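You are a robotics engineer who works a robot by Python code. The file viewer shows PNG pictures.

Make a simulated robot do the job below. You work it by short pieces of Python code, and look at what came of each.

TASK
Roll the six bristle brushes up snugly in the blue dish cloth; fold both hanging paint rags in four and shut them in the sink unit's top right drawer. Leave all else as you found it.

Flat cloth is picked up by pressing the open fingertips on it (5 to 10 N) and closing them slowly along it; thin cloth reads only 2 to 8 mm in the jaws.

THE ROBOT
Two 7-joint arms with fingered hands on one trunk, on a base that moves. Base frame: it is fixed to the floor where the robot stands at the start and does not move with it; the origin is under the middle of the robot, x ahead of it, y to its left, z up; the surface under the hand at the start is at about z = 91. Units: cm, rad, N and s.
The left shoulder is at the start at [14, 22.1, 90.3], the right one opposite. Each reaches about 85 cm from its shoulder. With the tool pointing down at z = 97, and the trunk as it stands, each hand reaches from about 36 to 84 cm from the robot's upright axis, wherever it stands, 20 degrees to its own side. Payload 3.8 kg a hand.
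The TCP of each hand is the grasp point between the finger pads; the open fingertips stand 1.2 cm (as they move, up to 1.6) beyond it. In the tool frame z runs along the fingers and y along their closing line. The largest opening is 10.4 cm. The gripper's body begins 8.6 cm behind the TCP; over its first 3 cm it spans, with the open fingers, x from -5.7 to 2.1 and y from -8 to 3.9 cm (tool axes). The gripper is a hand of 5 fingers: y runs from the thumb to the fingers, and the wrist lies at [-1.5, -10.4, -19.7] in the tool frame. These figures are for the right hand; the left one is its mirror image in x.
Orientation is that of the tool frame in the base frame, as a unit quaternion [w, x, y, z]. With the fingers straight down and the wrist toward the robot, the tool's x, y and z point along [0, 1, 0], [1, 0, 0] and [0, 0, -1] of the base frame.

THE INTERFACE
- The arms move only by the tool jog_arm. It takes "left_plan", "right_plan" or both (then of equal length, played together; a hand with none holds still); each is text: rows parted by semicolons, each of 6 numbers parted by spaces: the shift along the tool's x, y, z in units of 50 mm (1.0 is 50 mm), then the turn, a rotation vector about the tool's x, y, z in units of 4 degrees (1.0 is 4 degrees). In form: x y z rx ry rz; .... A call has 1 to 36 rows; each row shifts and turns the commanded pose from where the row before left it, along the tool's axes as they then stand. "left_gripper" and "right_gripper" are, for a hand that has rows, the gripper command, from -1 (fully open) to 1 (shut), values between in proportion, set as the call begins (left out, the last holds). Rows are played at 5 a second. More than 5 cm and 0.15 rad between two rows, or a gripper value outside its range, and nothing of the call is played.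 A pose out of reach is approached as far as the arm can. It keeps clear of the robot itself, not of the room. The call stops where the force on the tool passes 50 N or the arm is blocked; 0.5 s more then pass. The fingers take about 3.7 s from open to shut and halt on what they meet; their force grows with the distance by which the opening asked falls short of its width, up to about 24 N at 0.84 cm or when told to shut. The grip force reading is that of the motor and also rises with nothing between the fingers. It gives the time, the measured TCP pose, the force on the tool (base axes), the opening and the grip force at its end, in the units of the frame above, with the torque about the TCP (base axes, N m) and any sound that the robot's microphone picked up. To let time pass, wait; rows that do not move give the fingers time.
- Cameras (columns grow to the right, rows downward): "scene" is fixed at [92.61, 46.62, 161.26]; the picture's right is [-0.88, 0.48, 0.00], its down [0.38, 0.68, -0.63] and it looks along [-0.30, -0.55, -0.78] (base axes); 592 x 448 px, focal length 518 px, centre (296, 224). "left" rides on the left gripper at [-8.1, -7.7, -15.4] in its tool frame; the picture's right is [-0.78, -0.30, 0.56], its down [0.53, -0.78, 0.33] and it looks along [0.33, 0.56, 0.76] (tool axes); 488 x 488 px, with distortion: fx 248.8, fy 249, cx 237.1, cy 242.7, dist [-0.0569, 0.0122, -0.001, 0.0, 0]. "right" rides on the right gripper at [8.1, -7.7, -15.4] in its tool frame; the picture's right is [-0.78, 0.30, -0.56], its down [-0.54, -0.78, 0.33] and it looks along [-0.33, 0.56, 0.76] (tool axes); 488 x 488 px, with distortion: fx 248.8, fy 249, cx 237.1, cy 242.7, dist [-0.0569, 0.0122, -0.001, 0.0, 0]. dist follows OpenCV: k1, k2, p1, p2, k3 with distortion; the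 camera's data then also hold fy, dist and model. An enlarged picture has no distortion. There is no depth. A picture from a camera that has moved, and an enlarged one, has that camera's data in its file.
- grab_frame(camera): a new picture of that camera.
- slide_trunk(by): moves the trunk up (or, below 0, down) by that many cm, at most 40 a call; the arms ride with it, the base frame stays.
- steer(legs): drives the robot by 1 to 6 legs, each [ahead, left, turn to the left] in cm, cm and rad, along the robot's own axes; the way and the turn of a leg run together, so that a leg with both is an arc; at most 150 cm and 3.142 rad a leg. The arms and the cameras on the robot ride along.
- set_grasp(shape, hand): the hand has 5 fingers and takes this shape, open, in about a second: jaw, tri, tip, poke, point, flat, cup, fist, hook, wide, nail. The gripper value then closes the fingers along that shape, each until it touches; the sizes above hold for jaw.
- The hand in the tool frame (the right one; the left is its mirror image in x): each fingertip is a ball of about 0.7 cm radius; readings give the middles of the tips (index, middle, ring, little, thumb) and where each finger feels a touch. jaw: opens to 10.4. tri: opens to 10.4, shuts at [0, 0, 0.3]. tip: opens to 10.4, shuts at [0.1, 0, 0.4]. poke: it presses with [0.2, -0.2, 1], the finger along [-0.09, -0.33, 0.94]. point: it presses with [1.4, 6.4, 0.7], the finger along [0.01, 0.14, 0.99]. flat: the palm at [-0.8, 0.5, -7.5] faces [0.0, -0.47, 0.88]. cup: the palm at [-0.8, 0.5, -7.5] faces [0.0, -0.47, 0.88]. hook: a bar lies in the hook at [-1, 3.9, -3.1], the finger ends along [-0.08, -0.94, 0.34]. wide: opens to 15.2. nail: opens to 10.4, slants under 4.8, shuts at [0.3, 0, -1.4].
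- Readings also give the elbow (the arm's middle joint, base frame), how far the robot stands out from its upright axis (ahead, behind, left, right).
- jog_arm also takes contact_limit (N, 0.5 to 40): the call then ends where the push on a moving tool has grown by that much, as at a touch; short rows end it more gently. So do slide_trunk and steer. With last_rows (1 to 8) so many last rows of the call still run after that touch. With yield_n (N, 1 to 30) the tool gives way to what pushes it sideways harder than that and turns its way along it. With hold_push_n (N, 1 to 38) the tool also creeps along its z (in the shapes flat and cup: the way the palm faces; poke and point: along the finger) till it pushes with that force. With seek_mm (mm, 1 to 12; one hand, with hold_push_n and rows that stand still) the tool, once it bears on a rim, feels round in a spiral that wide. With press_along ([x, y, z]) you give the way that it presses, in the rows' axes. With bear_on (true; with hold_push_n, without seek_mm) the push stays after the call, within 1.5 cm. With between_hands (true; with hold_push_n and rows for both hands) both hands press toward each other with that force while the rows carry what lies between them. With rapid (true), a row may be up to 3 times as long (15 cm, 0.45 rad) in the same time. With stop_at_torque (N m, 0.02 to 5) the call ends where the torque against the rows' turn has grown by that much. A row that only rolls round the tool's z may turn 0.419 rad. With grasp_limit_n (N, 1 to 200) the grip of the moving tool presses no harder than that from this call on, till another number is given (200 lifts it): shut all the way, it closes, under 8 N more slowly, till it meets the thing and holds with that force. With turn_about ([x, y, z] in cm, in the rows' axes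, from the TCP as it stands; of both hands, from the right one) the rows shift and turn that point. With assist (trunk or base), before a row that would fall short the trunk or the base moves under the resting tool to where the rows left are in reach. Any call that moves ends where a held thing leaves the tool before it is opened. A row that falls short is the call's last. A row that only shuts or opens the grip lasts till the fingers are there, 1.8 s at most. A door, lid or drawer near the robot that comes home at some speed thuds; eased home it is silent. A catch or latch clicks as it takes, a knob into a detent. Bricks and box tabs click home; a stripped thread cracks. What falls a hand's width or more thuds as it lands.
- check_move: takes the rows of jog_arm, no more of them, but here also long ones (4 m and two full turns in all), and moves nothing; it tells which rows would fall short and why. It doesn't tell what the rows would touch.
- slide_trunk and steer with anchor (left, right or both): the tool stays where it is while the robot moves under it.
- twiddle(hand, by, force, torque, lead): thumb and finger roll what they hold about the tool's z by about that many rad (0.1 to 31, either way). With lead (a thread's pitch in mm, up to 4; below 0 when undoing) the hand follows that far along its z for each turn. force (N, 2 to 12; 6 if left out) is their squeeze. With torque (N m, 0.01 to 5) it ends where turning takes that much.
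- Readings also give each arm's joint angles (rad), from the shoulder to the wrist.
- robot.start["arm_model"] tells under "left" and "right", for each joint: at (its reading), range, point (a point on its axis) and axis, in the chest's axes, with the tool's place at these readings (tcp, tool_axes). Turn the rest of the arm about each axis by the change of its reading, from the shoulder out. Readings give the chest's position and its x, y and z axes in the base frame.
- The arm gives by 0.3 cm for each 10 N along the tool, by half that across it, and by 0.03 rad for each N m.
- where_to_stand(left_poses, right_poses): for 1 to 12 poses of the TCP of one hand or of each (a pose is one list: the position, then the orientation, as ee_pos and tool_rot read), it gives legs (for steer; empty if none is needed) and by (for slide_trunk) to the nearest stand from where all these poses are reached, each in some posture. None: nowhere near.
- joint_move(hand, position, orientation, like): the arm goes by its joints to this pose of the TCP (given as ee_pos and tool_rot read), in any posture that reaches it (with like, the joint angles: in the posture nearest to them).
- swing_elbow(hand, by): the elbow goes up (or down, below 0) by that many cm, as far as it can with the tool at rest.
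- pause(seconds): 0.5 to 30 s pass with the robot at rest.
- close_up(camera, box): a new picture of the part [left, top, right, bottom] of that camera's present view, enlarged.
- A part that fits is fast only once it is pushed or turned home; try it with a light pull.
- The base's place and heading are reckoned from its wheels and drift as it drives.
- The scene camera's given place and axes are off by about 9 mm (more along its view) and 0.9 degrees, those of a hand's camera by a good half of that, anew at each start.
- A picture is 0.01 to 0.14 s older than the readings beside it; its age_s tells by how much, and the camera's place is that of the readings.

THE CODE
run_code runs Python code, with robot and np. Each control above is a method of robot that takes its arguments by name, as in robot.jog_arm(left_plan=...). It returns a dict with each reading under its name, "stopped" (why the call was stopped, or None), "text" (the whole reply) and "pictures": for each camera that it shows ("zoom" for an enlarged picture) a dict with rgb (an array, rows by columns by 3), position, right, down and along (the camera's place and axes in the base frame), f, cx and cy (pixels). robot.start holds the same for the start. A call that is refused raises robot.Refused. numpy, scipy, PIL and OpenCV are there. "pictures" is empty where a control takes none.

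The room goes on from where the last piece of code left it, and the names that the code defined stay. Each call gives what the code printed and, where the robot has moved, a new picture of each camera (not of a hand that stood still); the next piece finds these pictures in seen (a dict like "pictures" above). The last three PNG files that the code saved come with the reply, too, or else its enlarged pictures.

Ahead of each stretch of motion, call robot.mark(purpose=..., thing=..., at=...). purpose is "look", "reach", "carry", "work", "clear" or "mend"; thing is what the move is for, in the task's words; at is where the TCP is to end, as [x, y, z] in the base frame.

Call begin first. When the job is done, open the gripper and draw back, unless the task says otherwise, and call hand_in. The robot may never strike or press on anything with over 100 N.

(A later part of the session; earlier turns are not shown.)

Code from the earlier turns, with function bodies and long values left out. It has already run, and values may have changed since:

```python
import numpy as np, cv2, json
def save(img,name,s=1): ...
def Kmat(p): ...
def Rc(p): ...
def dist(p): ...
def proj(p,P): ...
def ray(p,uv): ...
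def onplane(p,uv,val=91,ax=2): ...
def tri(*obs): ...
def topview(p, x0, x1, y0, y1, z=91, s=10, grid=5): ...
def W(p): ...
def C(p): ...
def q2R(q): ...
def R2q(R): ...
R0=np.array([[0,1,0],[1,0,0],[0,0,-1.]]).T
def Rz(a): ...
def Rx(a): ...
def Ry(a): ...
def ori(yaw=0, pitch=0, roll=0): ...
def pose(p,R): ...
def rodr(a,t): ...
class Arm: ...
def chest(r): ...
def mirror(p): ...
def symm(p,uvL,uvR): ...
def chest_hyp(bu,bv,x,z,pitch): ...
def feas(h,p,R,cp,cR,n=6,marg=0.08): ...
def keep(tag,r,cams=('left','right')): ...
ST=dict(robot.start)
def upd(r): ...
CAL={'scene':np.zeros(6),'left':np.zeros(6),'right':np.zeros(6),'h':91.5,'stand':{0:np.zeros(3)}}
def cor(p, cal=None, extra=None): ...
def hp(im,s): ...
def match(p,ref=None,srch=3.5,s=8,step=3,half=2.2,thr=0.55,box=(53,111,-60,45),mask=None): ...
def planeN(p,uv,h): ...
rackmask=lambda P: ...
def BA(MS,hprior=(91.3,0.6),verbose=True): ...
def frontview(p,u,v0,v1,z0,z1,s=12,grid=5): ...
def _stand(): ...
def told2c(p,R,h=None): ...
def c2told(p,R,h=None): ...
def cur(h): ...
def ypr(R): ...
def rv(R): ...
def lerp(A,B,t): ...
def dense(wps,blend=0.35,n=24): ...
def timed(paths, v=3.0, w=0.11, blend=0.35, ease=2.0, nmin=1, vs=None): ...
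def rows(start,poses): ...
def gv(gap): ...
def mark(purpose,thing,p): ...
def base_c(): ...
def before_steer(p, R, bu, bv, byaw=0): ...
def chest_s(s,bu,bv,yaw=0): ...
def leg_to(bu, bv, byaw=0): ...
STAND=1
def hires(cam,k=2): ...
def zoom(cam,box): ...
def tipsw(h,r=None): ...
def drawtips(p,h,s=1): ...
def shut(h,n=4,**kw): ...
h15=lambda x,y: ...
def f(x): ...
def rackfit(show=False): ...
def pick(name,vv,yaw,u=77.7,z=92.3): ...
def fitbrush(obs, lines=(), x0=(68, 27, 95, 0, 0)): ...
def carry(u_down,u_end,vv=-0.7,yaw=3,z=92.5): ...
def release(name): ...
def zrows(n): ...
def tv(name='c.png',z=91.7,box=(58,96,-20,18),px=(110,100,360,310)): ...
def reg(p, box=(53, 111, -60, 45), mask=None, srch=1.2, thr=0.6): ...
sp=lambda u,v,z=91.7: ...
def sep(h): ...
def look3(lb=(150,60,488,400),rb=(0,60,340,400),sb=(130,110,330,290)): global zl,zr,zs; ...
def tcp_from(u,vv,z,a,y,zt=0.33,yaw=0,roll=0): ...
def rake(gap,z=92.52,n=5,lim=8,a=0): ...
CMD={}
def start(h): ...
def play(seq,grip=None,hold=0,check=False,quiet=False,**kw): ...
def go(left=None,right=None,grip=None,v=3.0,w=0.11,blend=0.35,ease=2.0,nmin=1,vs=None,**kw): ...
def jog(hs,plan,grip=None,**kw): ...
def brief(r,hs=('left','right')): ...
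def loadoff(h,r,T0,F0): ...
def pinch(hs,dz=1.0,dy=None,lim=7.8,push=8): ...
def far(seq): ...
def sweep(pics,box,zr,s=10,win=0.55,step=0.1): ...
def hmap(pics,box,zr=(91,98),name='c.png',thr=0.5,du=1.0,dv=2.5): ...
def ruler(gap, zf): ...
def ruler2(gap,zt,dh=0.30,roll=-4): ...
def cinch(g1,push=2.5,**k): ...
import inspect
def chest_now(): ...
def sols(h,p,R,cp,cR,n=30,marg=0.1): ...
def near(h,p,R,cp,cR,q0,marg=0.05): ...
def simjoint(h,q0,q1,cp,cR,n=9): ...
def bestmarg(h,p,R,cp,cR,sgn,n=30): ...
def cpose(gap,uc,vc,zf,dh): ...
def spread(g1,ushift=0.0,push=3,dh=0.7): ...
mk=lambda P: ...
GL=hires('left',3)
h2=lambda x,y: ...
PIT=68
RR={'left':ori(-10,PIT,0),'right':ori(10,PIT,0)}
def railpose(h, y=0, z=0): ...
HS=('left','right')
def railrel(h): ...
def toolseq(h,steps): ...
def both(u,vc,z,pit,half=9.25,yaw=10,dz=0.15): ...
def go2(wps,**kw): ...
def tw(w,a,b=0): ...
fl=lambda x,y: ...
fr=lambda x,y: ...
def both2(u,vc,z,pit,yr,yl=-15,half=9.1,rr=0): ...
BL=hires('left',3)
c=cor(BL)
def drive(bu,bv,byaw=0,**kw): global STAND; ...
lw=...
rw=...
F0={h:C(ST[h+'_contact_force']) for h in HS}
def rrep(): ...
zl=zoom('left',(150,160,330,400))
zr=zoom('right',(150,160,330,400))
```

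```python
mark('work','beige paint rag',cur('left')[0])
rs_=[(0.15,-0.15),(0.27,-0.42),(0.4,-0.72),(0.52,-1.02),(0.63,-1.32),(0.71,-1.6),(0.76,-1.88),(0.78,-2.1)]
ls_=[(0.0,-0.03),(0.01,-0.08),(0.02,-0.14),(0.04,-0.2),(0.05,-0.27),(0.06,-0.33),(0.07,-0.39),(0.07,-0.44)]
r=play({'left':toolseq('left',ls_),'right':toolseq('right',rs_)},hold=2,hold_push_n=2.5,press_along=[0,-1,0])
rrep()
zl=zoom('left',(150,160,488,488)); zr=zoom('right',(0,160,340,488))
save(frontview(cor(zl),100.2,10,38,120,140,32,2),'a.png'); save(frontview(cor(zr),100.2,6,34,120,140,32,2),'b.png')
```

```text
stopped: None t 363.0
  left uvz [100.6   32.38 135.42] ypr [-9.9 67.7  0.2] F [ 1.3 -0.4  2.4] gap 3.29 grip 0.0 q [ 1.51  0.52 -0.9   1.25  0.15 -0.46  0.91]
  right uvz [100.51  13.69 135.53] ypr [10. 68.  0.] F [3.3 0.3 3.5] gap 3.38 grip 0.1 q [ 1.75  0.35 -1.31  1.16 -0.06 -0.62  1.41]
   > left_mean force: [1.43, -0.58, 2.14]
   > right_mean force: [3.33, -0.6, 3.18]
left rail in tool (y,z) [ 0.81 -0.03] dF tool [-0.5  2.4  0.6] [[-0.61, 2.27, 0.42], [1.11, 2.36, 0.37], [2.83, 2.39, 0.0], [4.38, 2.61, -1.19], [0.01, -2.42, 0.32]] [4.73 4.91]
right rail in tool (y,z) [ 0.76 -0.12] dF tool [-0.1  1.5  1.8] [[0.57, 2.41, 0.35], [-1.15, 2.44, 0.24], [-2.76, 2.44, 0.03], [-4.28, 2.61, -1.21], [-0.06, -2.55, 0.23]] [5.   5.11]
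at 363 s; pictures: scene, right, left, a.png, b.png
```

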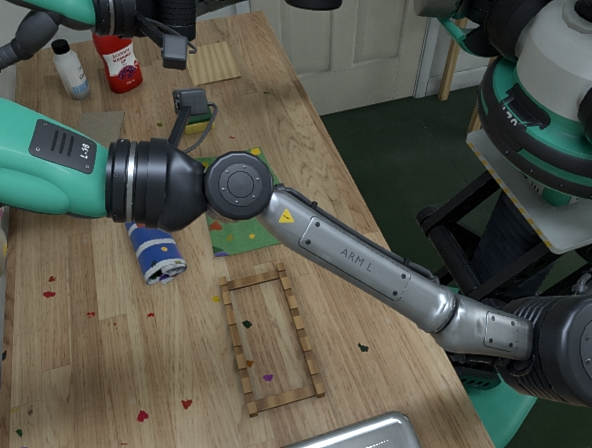

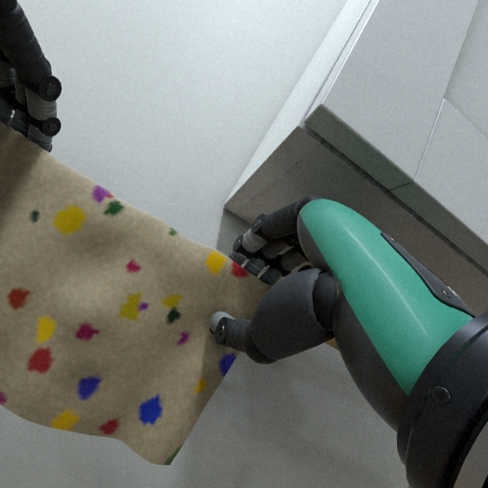

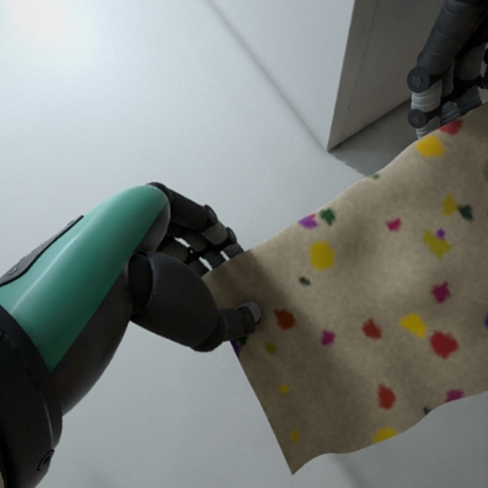

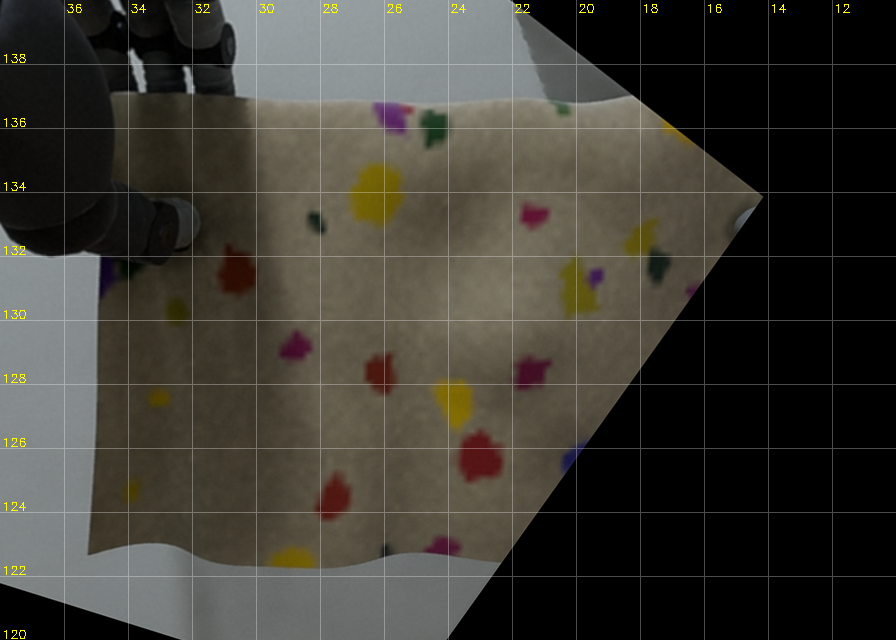

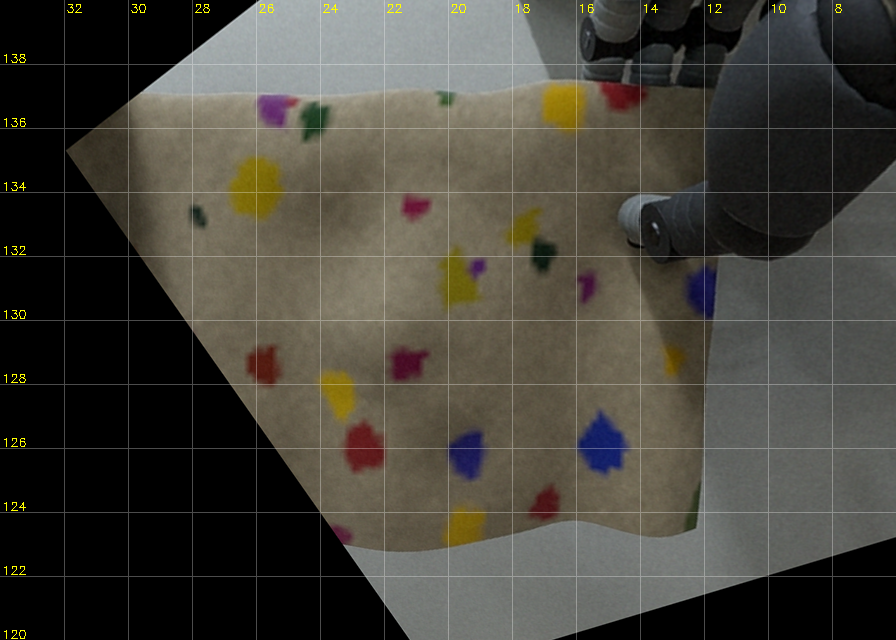

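```python
Rp=ori(0,PIT,0)
def planeseq(h,steps,base=None):
    p,R=base or cur(h); return [(p+Rp@np.array([0,y,z]),RR[h]) for y,z in steps]
r=play({'left':planeseq('left',[(0,-0.1),(-0.02,-0.22),(-0.04,-0.3)]),'right':planeseq('right',[(0.02,-0.17),(0.0,-0.35),(-0.03,-0.5)])},hold=1,hold_push_n=2.5,press_along=[0,-1,0],quiet=True)
rrep()
zz=[0,0,0.03,0.08,0.14,0.2,0.28,0.36,0.44,0.52,0.6,0.68,0.76,0.84,0.92,1.0,1.08,1.16]
yy=[0.1,0.35,0.6,0.8]+[0.82]*(len(zz)-4)
r=play({h:planeseq(h,[(y,-z) for y,z in zip(yy,zz)]) for h in HS},grip={h:0 for h in HS},hold=1,grasp_limit_n=9)
rrep()
zl=zoom('left',(150,160,330,400)); zr=zoom('right',(150,160,330,400)); save(zl['rgb'],'a.png',1.6); save(zr['rgb'],'b.png',1.6)
```

```text
left rail in tool (y,z) [0.71 0.46] dF tool [-0.2  1.1  0.5] [[-0.61, 2.27, 0.42], [1.19, 2.05, 0.4], [2.8, 1.85, 0.15], [4.38, 1.9, -1.14], [0.01, -2.11, 0.18]] [4.43 4.33]
right rail in tool (y,z) [0.65 0.65] dF tool [ 0.3 -1.5 -1.3] [[0.56, 2.01, 0.27], [-1.15, 2.44, 0.24], [-2.76, 2.44, 0.03], [-4.28, 2.61, -1.21], [-0.06, -2.55, 0.23]] [4.6  5.11]
stopped: None t 371.3
  left uvz [ 99.47  32.36 136.81] ypr [-10.5  67.9  -0. ] F [0.3 0.1 0.2] gap 0.67 grip 8.9 q [ 1.53  0.55 -0.9   1.3   0.2  -0.49  0.89]
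  right uvz [ 99.21  13.75 137.05] ypr [10. 68.  0.] F [ 0.1  0.3 -0.1] gap 0.05 grip 9.3 q [ 1.77  0.37 -1.3   1.21 -0.01 -0.65  1.36]
left rail in tool (y,z) [-0.04  1.57] dF tool [-0.2 -0.   0.4] [[-0.54, 1.04, 0.29], [1.09, 0.88, 0.37], [2.85, 0.76, 0.01], [4.33, 0.84, -1.2], [-0.07, -0.47, 0.13]] [1.59 1.8 ]
right rail in tool (y,z) [-0.16  1.67] dF tool [ 0.5 -3.   0.2] [[0.61, 0.57, 0.35], [-1.08, 0.65, 0.37], [-2.73, 0.31, -0.08], [-4.26, 0.18, -1.2], [0.17, -0.82, 0.21]] [1.46 1.94]
at 372 s; pictures: scene, right, left, a.png, b.png
```

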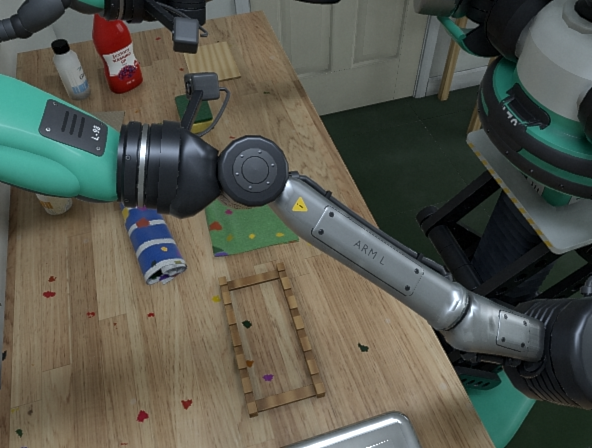

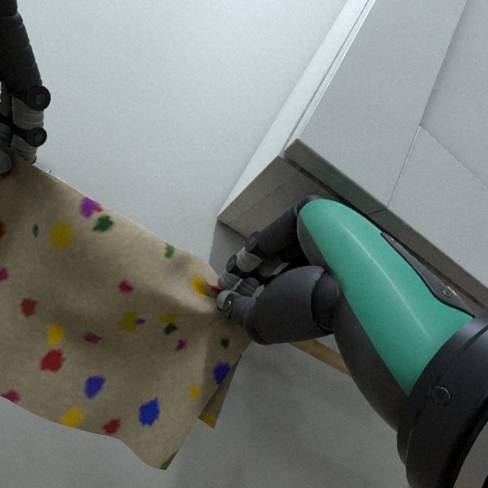

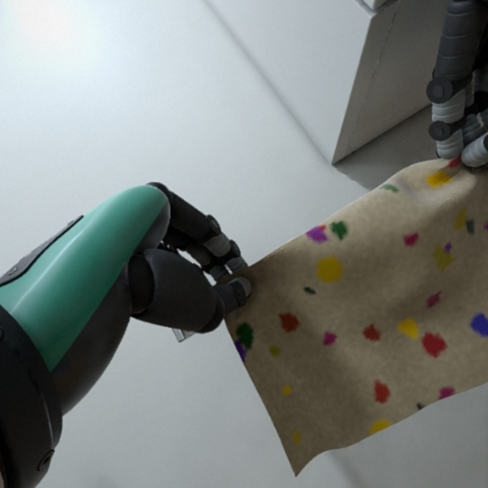

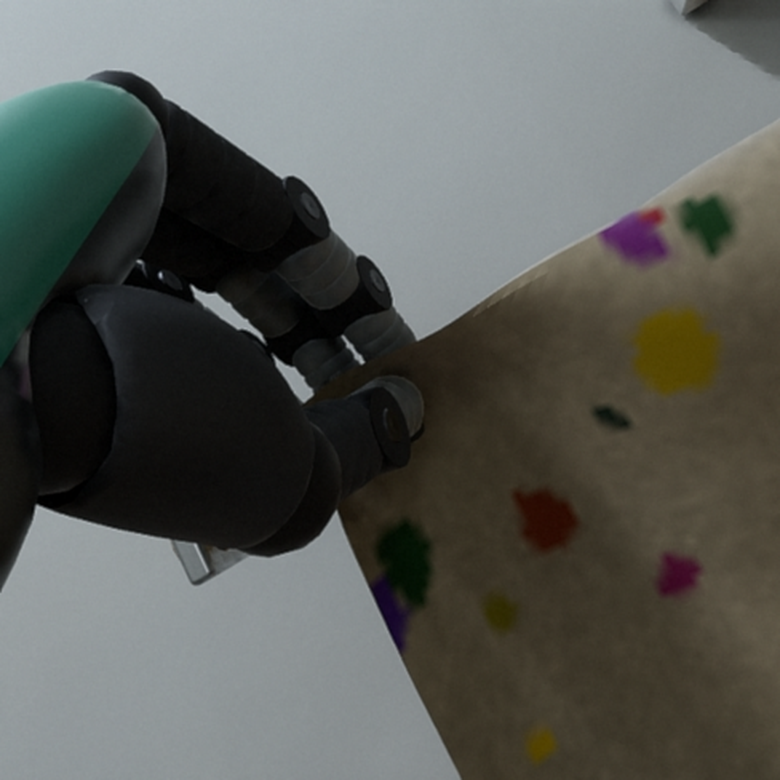

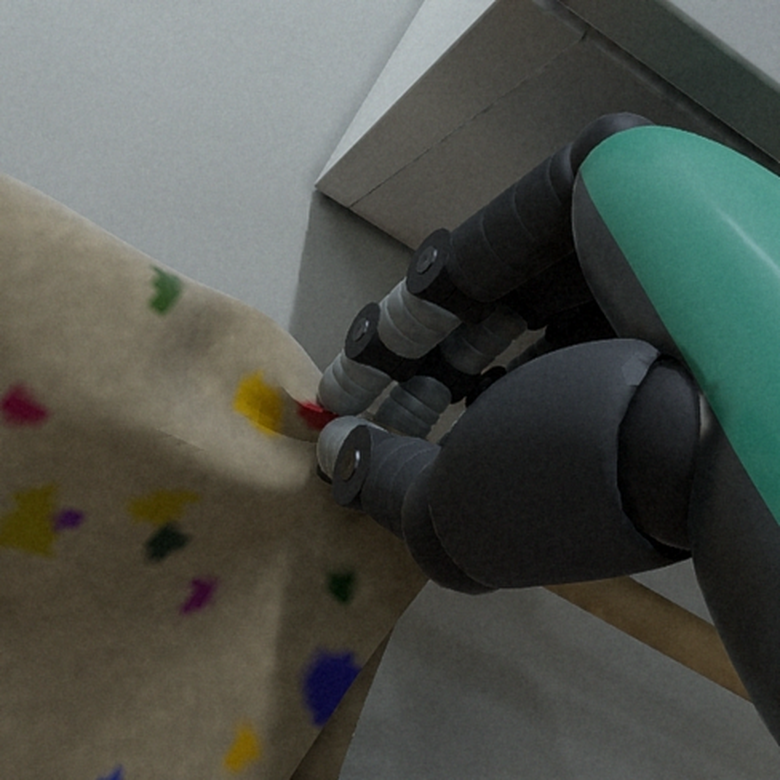

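```python
mark('carry','beige paint rag',(67.5,37,93.6))
w1={'left':(np.array([94.5,32.2,136.8]),RR['left']),'right':(np.array([94.3,13.85,137.0]),RR['right'])}
r=go2([w1],v=0.9,ease=2,hold=1,grip={h:0 for h in HS},grasp_limit_n=10)
print({h:sep(h) for h in HS},ST['right_fingertips'])
zl=zoom('left',(150,160,330,400)); zr=zoom('right',(150,160,330,400)); save(zl['rgb'],'a.png',1.6); save(zr['rgb'],'b.png',1.6)
z=zoom('left',(400,110,488,200)); save(z['rgb'],'c.png',1.5)
```

```text
stopped: None t 373.7
  left uvz [ 94.61  32.17 136.73] ypr [-10.5  67.9  -0. ] F [ 0.5 -0.4  0.1] gap 0.67 grip 9.5 q [ 1.45  0.66 -0.85  1.56  0.19 -0.63  0.92]
  right uvz [ 94.4   13.76 136.92] ypr [10.1 67.9  0.1] F [ 0.1  0.2 -0.2] gap 0.0 grip 10.2 q [ 1.77  0.49 -1.3   1.48  0.02 -0.8   1.36]
{'left': array([1.45, 1.76]), 'right': array([1.48, 1.77])} [[0.71, 0.66, 0.47], [-1.19, 0.54, 0.33], [-2.73, 0.31, -0.08], [-4.28, 0.11, -1.11], [0.09, -0.68, 0.33]]
at 375 s; pictures: scene, right, left, a.png, b.png, c.png
```

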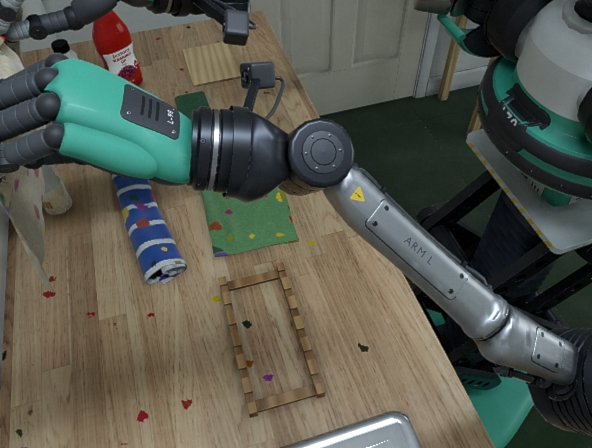

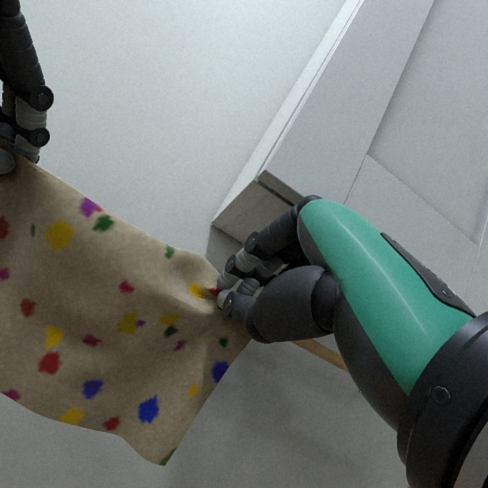

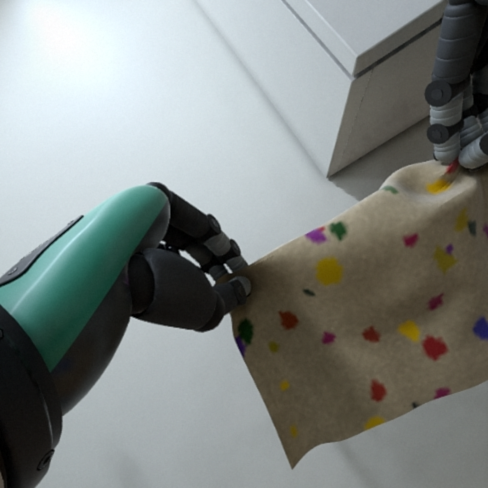

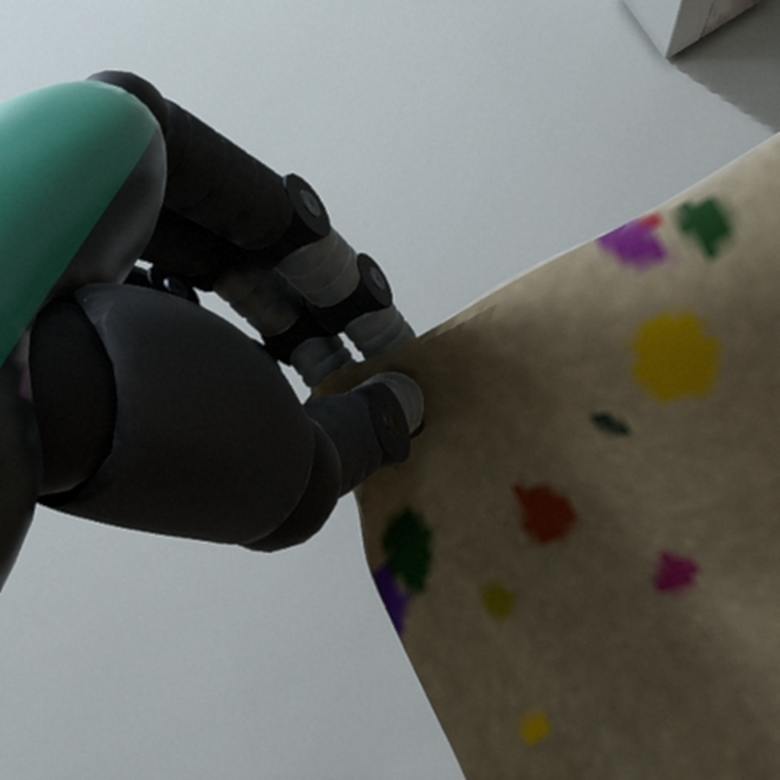

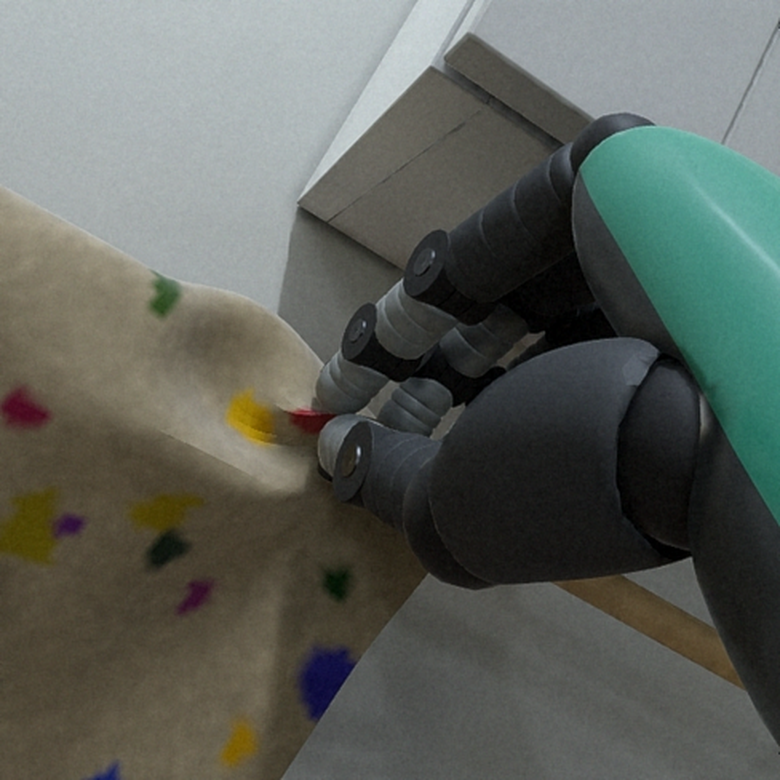

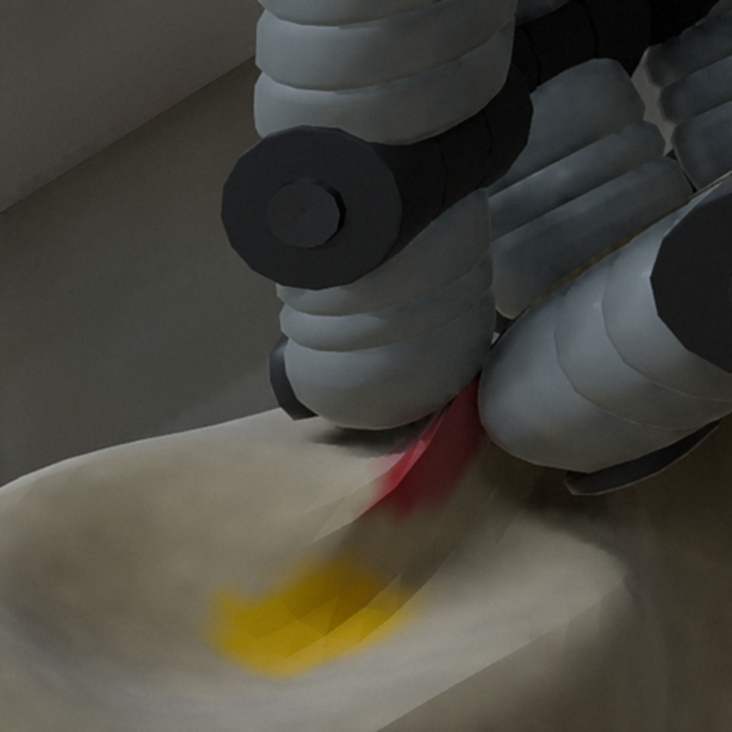

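```python
def both3(u,vc,z,pit,yw,half=9.1):
    return {'left':(np.array([u,vc+half,z]),ori(-yw,pit,0)),'right':(np.array([u,vc-half,z+0.15]),ori(yw,pit,0))}
wps=[both3(85,23.5,134.5,62,10.5),both3(79,27,122,35,16),both3(72.5,32.5,109.5,8,21)]
go2(wps,check=True)
r=go2(wps,v=2.2,w=0.09,vs=[1.5,2.3,2.3],ease=3,hold=2,blend=0.45)
print({h:sep(h) for h in HS})
```

```text
check 15 rows: every row is in reach
stopped: None t 380.5
  left uvz [ 72.54  41.66 109.49] ypr [-21.3   8.   -0.2] F [ 1.  -0.1  0. ] gap 0.67 grip 10.2 q [ 1.26  1.35 -0.91  2.11  1.35 -1.12  0.4 ]
  right uvz [ 72.6   23.28 109.67] ypr [20.8  8.  -0. ] F [-0.2 -0.2 -1.5] gap 0.0 grip 9.9 q [ 1.69  0.42 -1.38  1.88  0.96 -1.39  1.11]
   > left_mean force: [0.8, -0.16, 0.05]
   > right_mean force: [-0.34, -0.37, -1.46]
{'left': array([1.54, 1.9 ]), 'right': array([1.45, 1.74])}
at 381 s; pictures: scene, right, left
```

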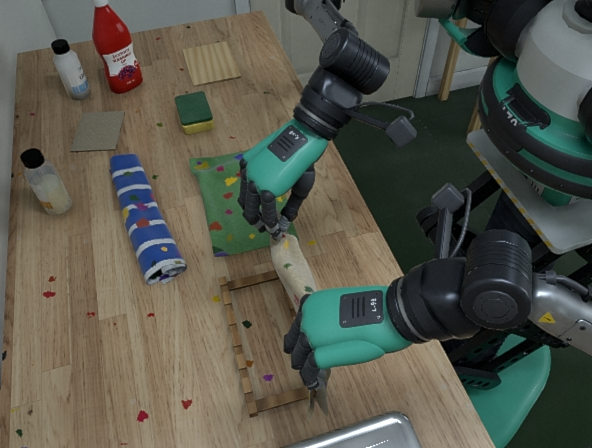

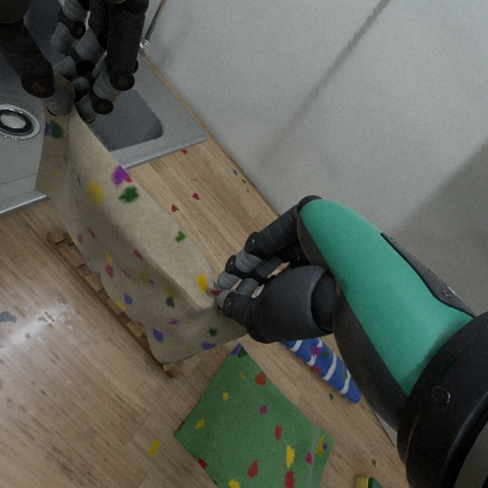

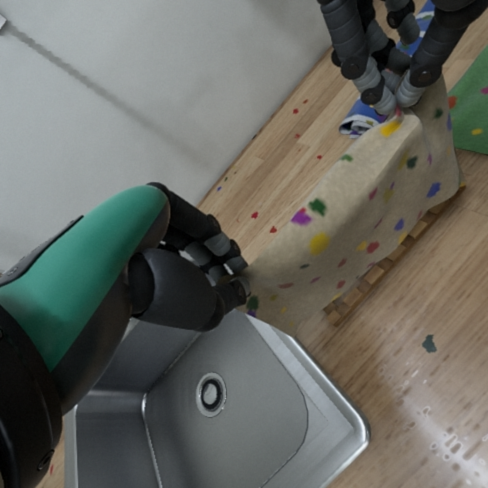

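```python
r=drive(6.0,10.3)
print({h:sep(h) for h in HS})
DR=hires('right',3); DL=hires('left',2); save(DR['rgb'],'a.png',0.8); save(DL['rgb'],'b.png')
zs=zoom('scene',(250,130,500,448)); save(zs['rgb'],'c.png',1.5)
```

```text
leg [-17.13, -6.59, -0.0012]
stopped: None t 383.3
  left uvz [ 55.37  34.92 109.48] ypr [-21.3   8.   -0.2] F [ 1.2 -0.3  0.1] gap 0.67 grip 10.1 q [ 1.26  1.35 -0.91  2.11  1.35 -1.12  0.4 ]
  right uvz [ 55.4   16.6  109.61] ypr [20.8  8.  -0. ] F [-0.4 -0.2 -1.8] gap 0.0 grip 9.9 q [ 1.69  0.42 -1.38  1.88  0.96 -1.39  1.11]
base [ 6.21 10.06  0.  ] [ 0.1 -0.   0. ]
{'left': array([1.54, 1.9 ]), 'right': array([1.45, 1.74])}
at 387 s; pictures: scene, right, left, a.png, b.png, c.png
```

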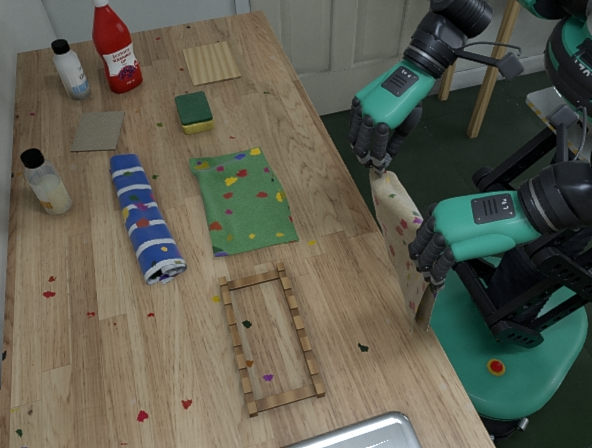

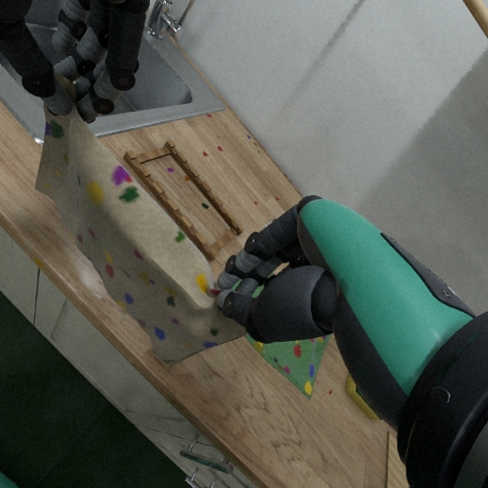

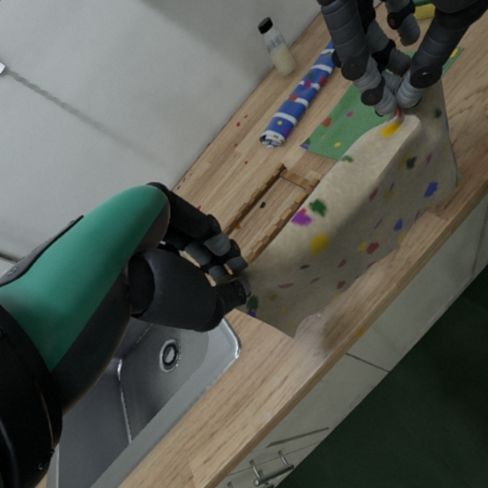

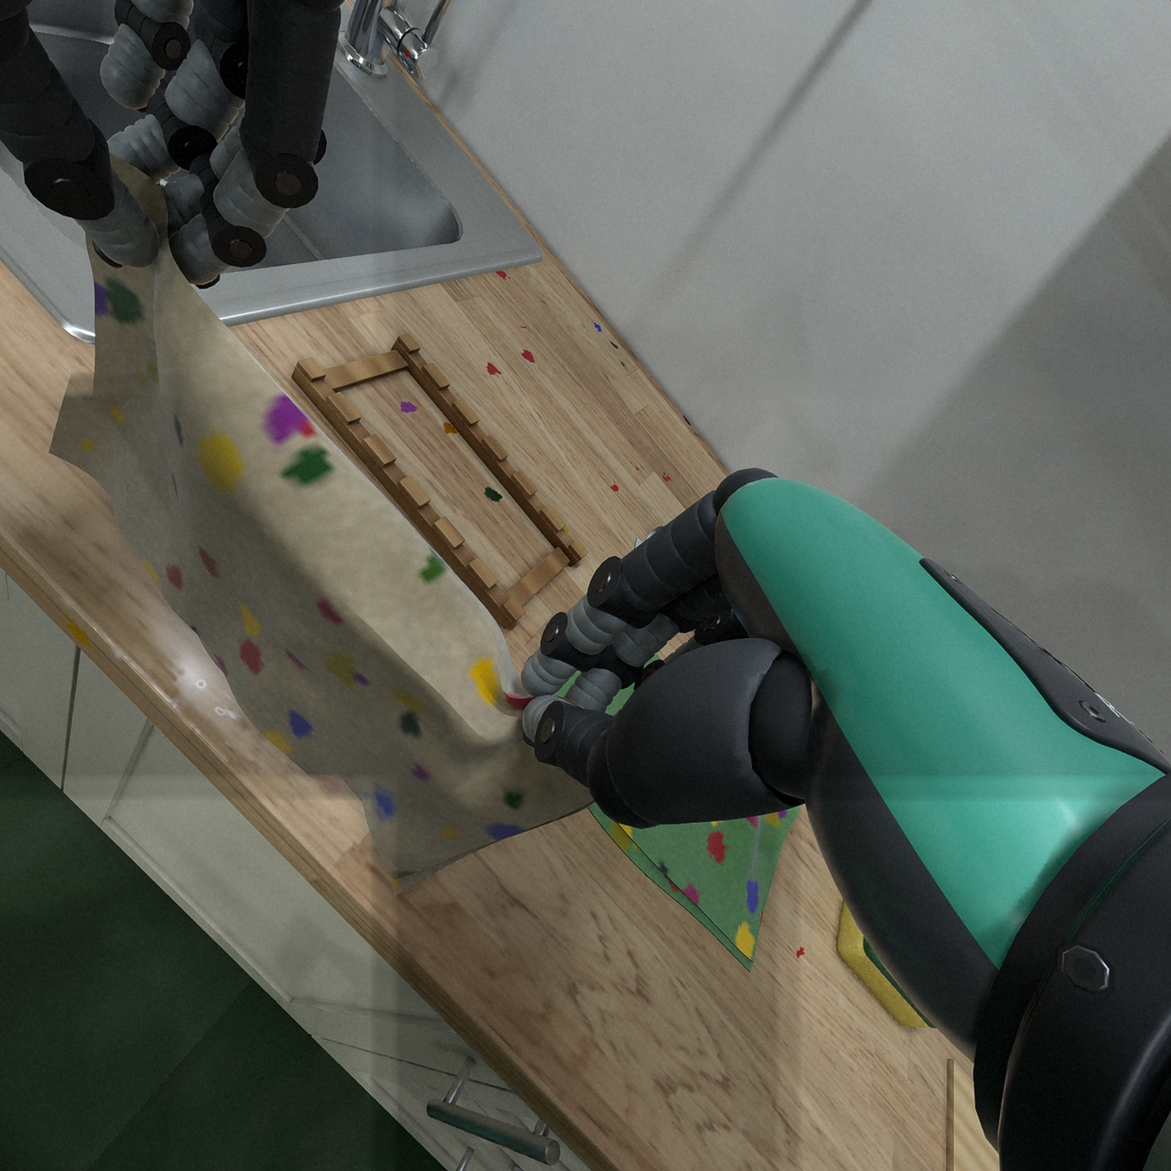

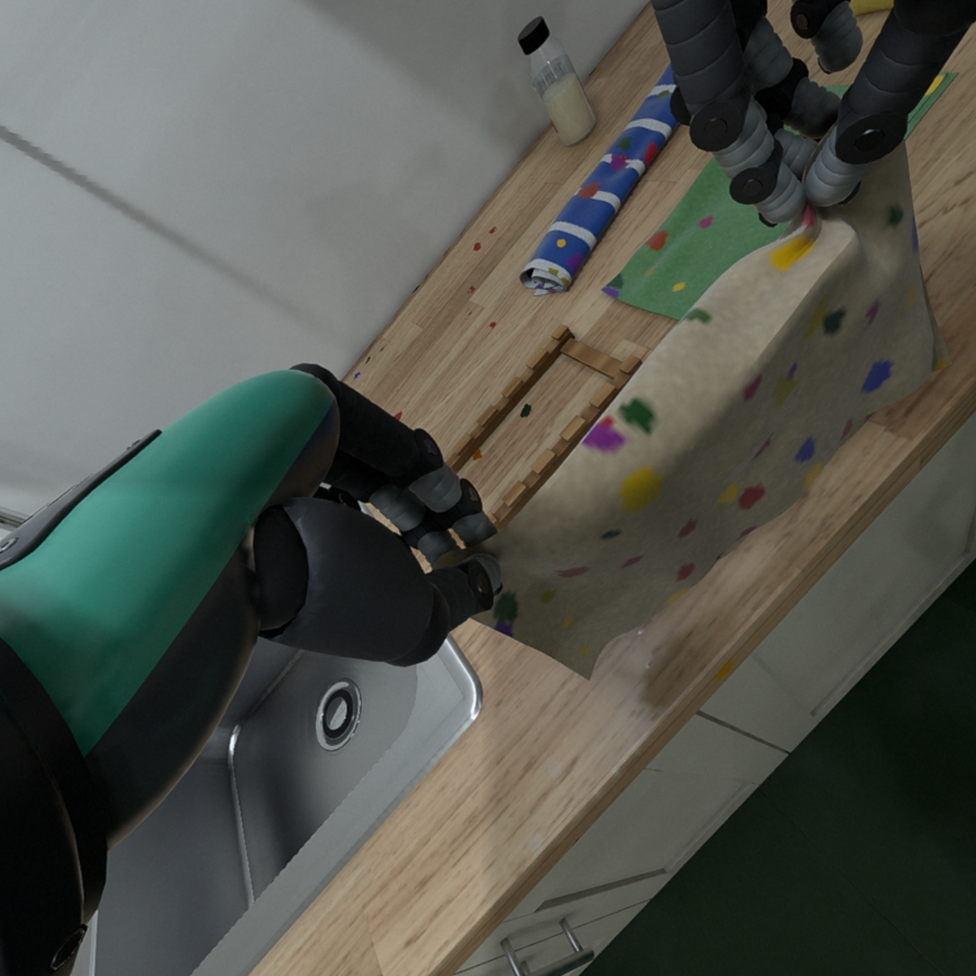

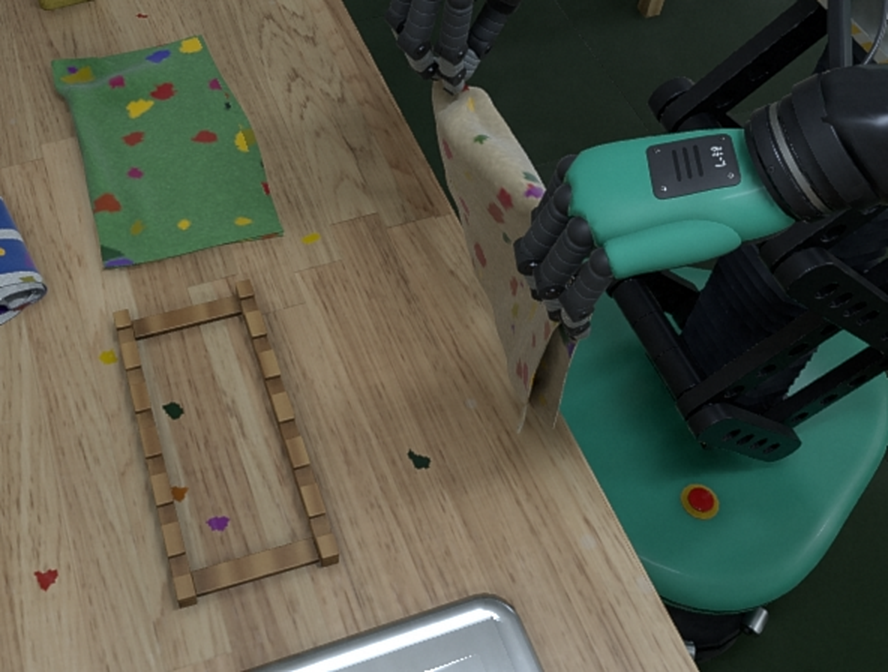

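```python
cL,cRr,cs=cor(DL),cor(DR),cor(zs); f8=lambda x,y:(x/0.8,y/0.8)
print('front left corner',tri((cL,(590,680)),(cs,h15(555,428))),tri((cL,(590,680)),(cRr,f8(49,452))))
print('rear left corner',tri((cRr,f8(69,376)),(cs,h15(521,432))))
print('front right corner',tri((cL,(936,372)),(cRr,f8(397,893))))
print('rack front-left top',tri((cRr,f8(311,372)),(cs,h15(327,543))),'front-right',tri((cRr,f8(511,603)),(cs,h15(244,287))))
print('spot',tri((cRr,f8(492,494)),(cs,h15(174,410))),tri((cL,(526,410)),(cs,h15(174,410))))
```

```text
front left corner (array([55.29, 37.37, 95.86]), array([0.08, 0.08])) (array([54.86, 37.32, 96.11]), array([0.25, 0.25]))
rear left corner (array([57.45, 38.42, 97.93]), array([1.13, 1.13]))
front right corner (array([53.46, 12.97, 93.83]), array([0.07, 0.07]))
rack front-left top (array([71.7 , 39.17, 92.83]), array([0.18, 0.18])) front-right (array([71.32, 18.84, 93.35]), array([0.33, 0.33]))
spot (array([78.85, 26.1 , 91.48]), array([0.16, 0.16])) (array([78.9 , 26.06, 91.5 ]), array([0.1, 0.1]))
at 387 s; pictures: none, as the robot has not moved
```

```python
vc=26.3
wps=[both3(52.3,vc,107.6,6,21),both3(55.2,vc,105.2,4,20),both3(60.2,vc,102.7,3,19),both3(65,vc,98.4,4,18),both3(68.2,vc,94.0,6,17)]
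go2(wps,check=True)
r=go2(wps,v=1.3,w=0.08,ease=2,hold=2,blend=0.4)
print({h:sep(h) for h in HS})
look3(lb=(100,100,488,488),rb=(0,100,388,488),sb=(230,210,450,420))
```

```text
check 11 rows: every row is in reach
stopped: None t 391.3
  left uvz [68.22 35.41 94.05] ypr [-16.9   5.9  -0. ] F [0.9 0.2 0.4] gap 0.67 grip 10.0 q [ 1.14  0.95 -1.08  1.56  1.08 -0.9   0.29]
  right uvz [68.2  17.16 94.16] ypr [17.1  5.8  0. ] F [-0.4 -0.4 -1.5] gap 0.0 grip 10.1 q [ 1.46  0.22 -1.52  1.28  0.8  -1.02  0.95]
   > left_mean force: [0.94, -0.18, 0.46]
   > right_mean force: [-0.35, -0.28, -1.66]
{'left': array([1.54, 1.9 ]), 'right': array([1.52, 1.65])}
at 391 s; pictures: scene, right, left, a.png, b.png, c.png
```

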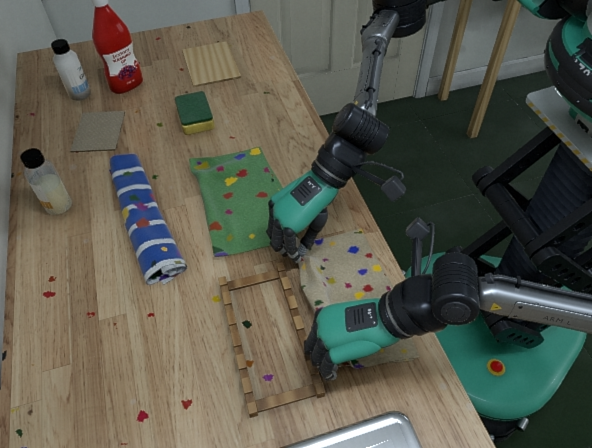

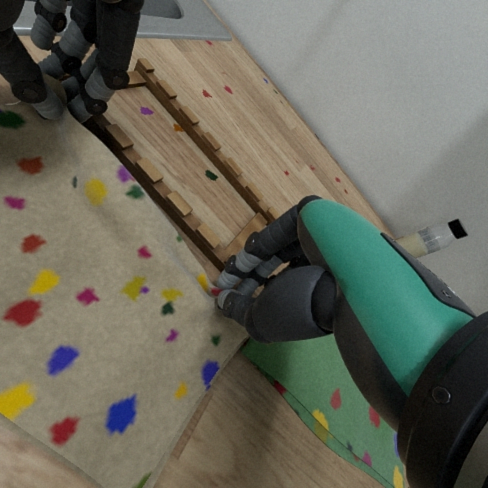

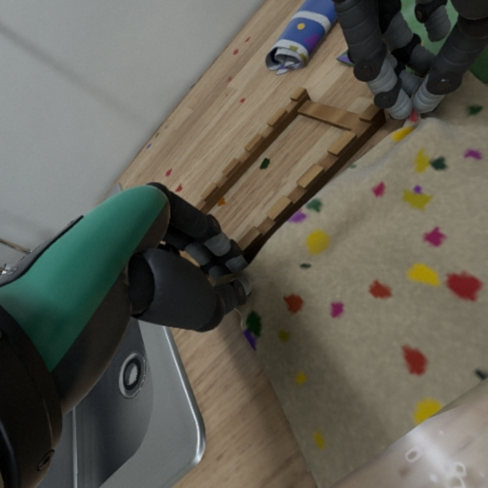

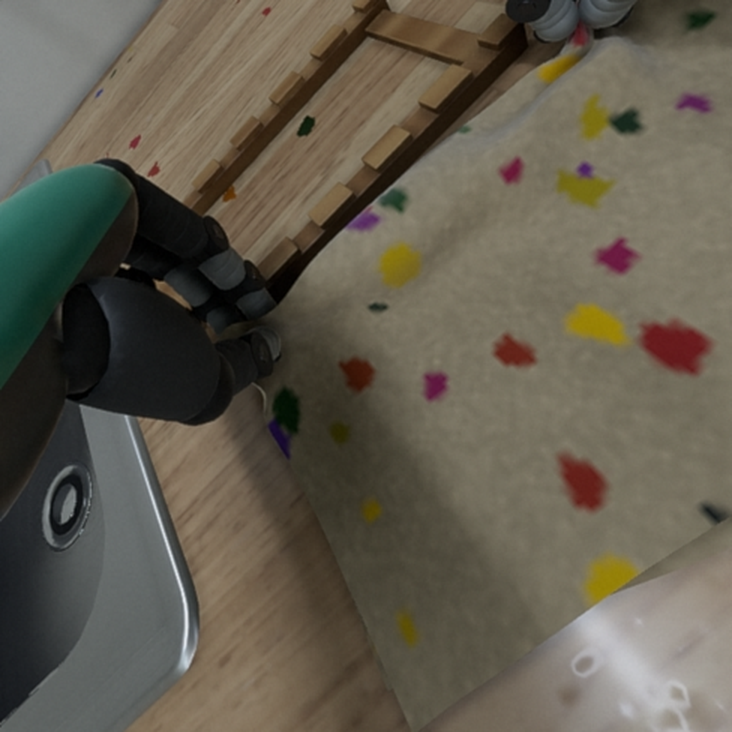

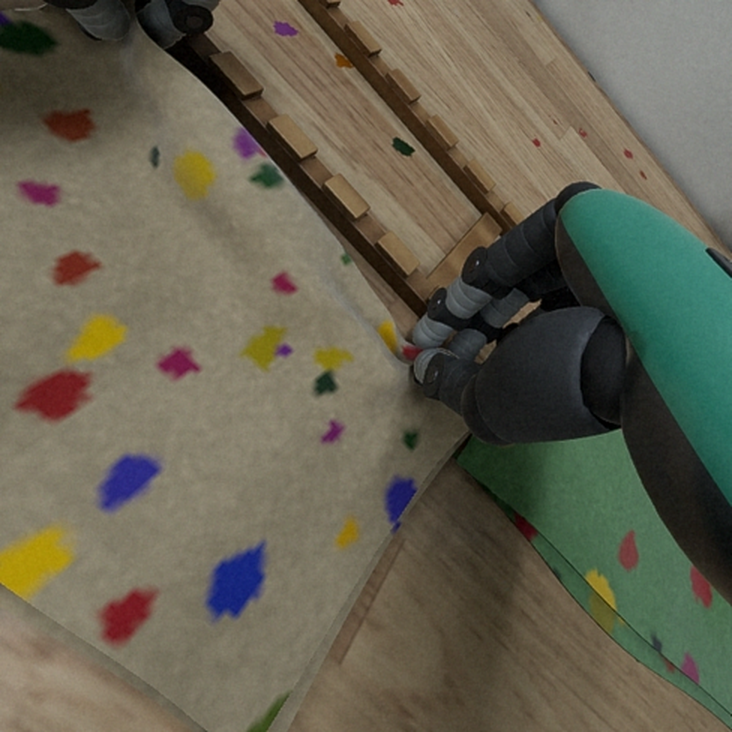

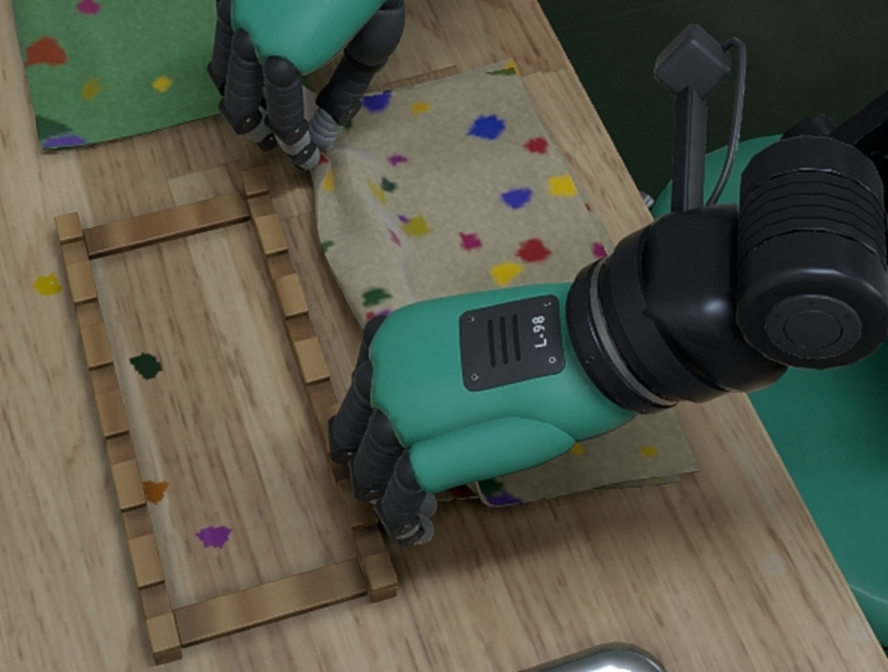

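```python
print(ypr(cur('left')[1]), cur('left')[0], ypr(cur('right')[1]), cur('right')[0])
print(CMD.keys(), STAND)
print(ST.keys())
```

```text
[-16.9   5.9  -0. ] [68.22314641 35.40569603 94.05      ] [17.1  5.8  0. ] [68.19506353 17.16294374 94.16      ]
dict_keys(['left', 'right']) 3
dict_keys(['stopped', 'text', 'time_s', 'left_ee_pos', 'left_tool_rot', 'left_contact_force', 'left_torque', 'left_finger_gap', 'left_grip_force', 'left_shape', 'left_fingertips', 'left_joint angles', 'left_elbow', 'right_ee_pos', 'right_tool_rot', 'right_contact_force', 'right_torque', 'right_finger_gap', 'right_grip_force', 'right_shape', 'right_fingertips', 'right_joint angles', 'right_elbow', 'trunk travel left (down, up)', 'robot x, y, heading', 'stands out', 'chest position', 'chest axes', 'pictures', 'arm_model', "left joints allow a turn about the tool's z of", "right joints allow a turn about the tool's z of", 'left_mean force', 'left_touch', 'right_mean force', 'stopped in row 18 (left hand)', 'stopped in row 7 (left hand)', 'taken', 'right_touch'])
at 391 s; pictures: none, as the robot has not moved
```

```python
s=hires('scene',2)
save(s['rgb'],'a.png')
zl=hires('left',2); zr=hires('right',2)
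save(zl['rgb'],'b.png'); save(zr['rgb'],'c.png')
brief(ST)
print(sep('left'),sep('right'))
```

```text
stopped: None t 391.3
  left uvz [68.22 35.41 94.05] ypr [-16.9   5.9  -0. ] F [0.9 0.2 0.4] gap 0.67 grip 10.0 q [ 1.14  0.95 -1.08  1.56  1.08 -0.9   0.29]
  right uvz [68.2  17.16 94.16] ypr [17.1  5.8  0. ] F [-0.4 -0.4 -1.5] gap 0.0 grip 10.1 q [ 1.46  0.22 -1.52  1.28  0.8  -1.02  0.95]
[1.54 1.9 ] [1.52 1.65]
at 391 s; pictures: a.png, b.png, c.png
```

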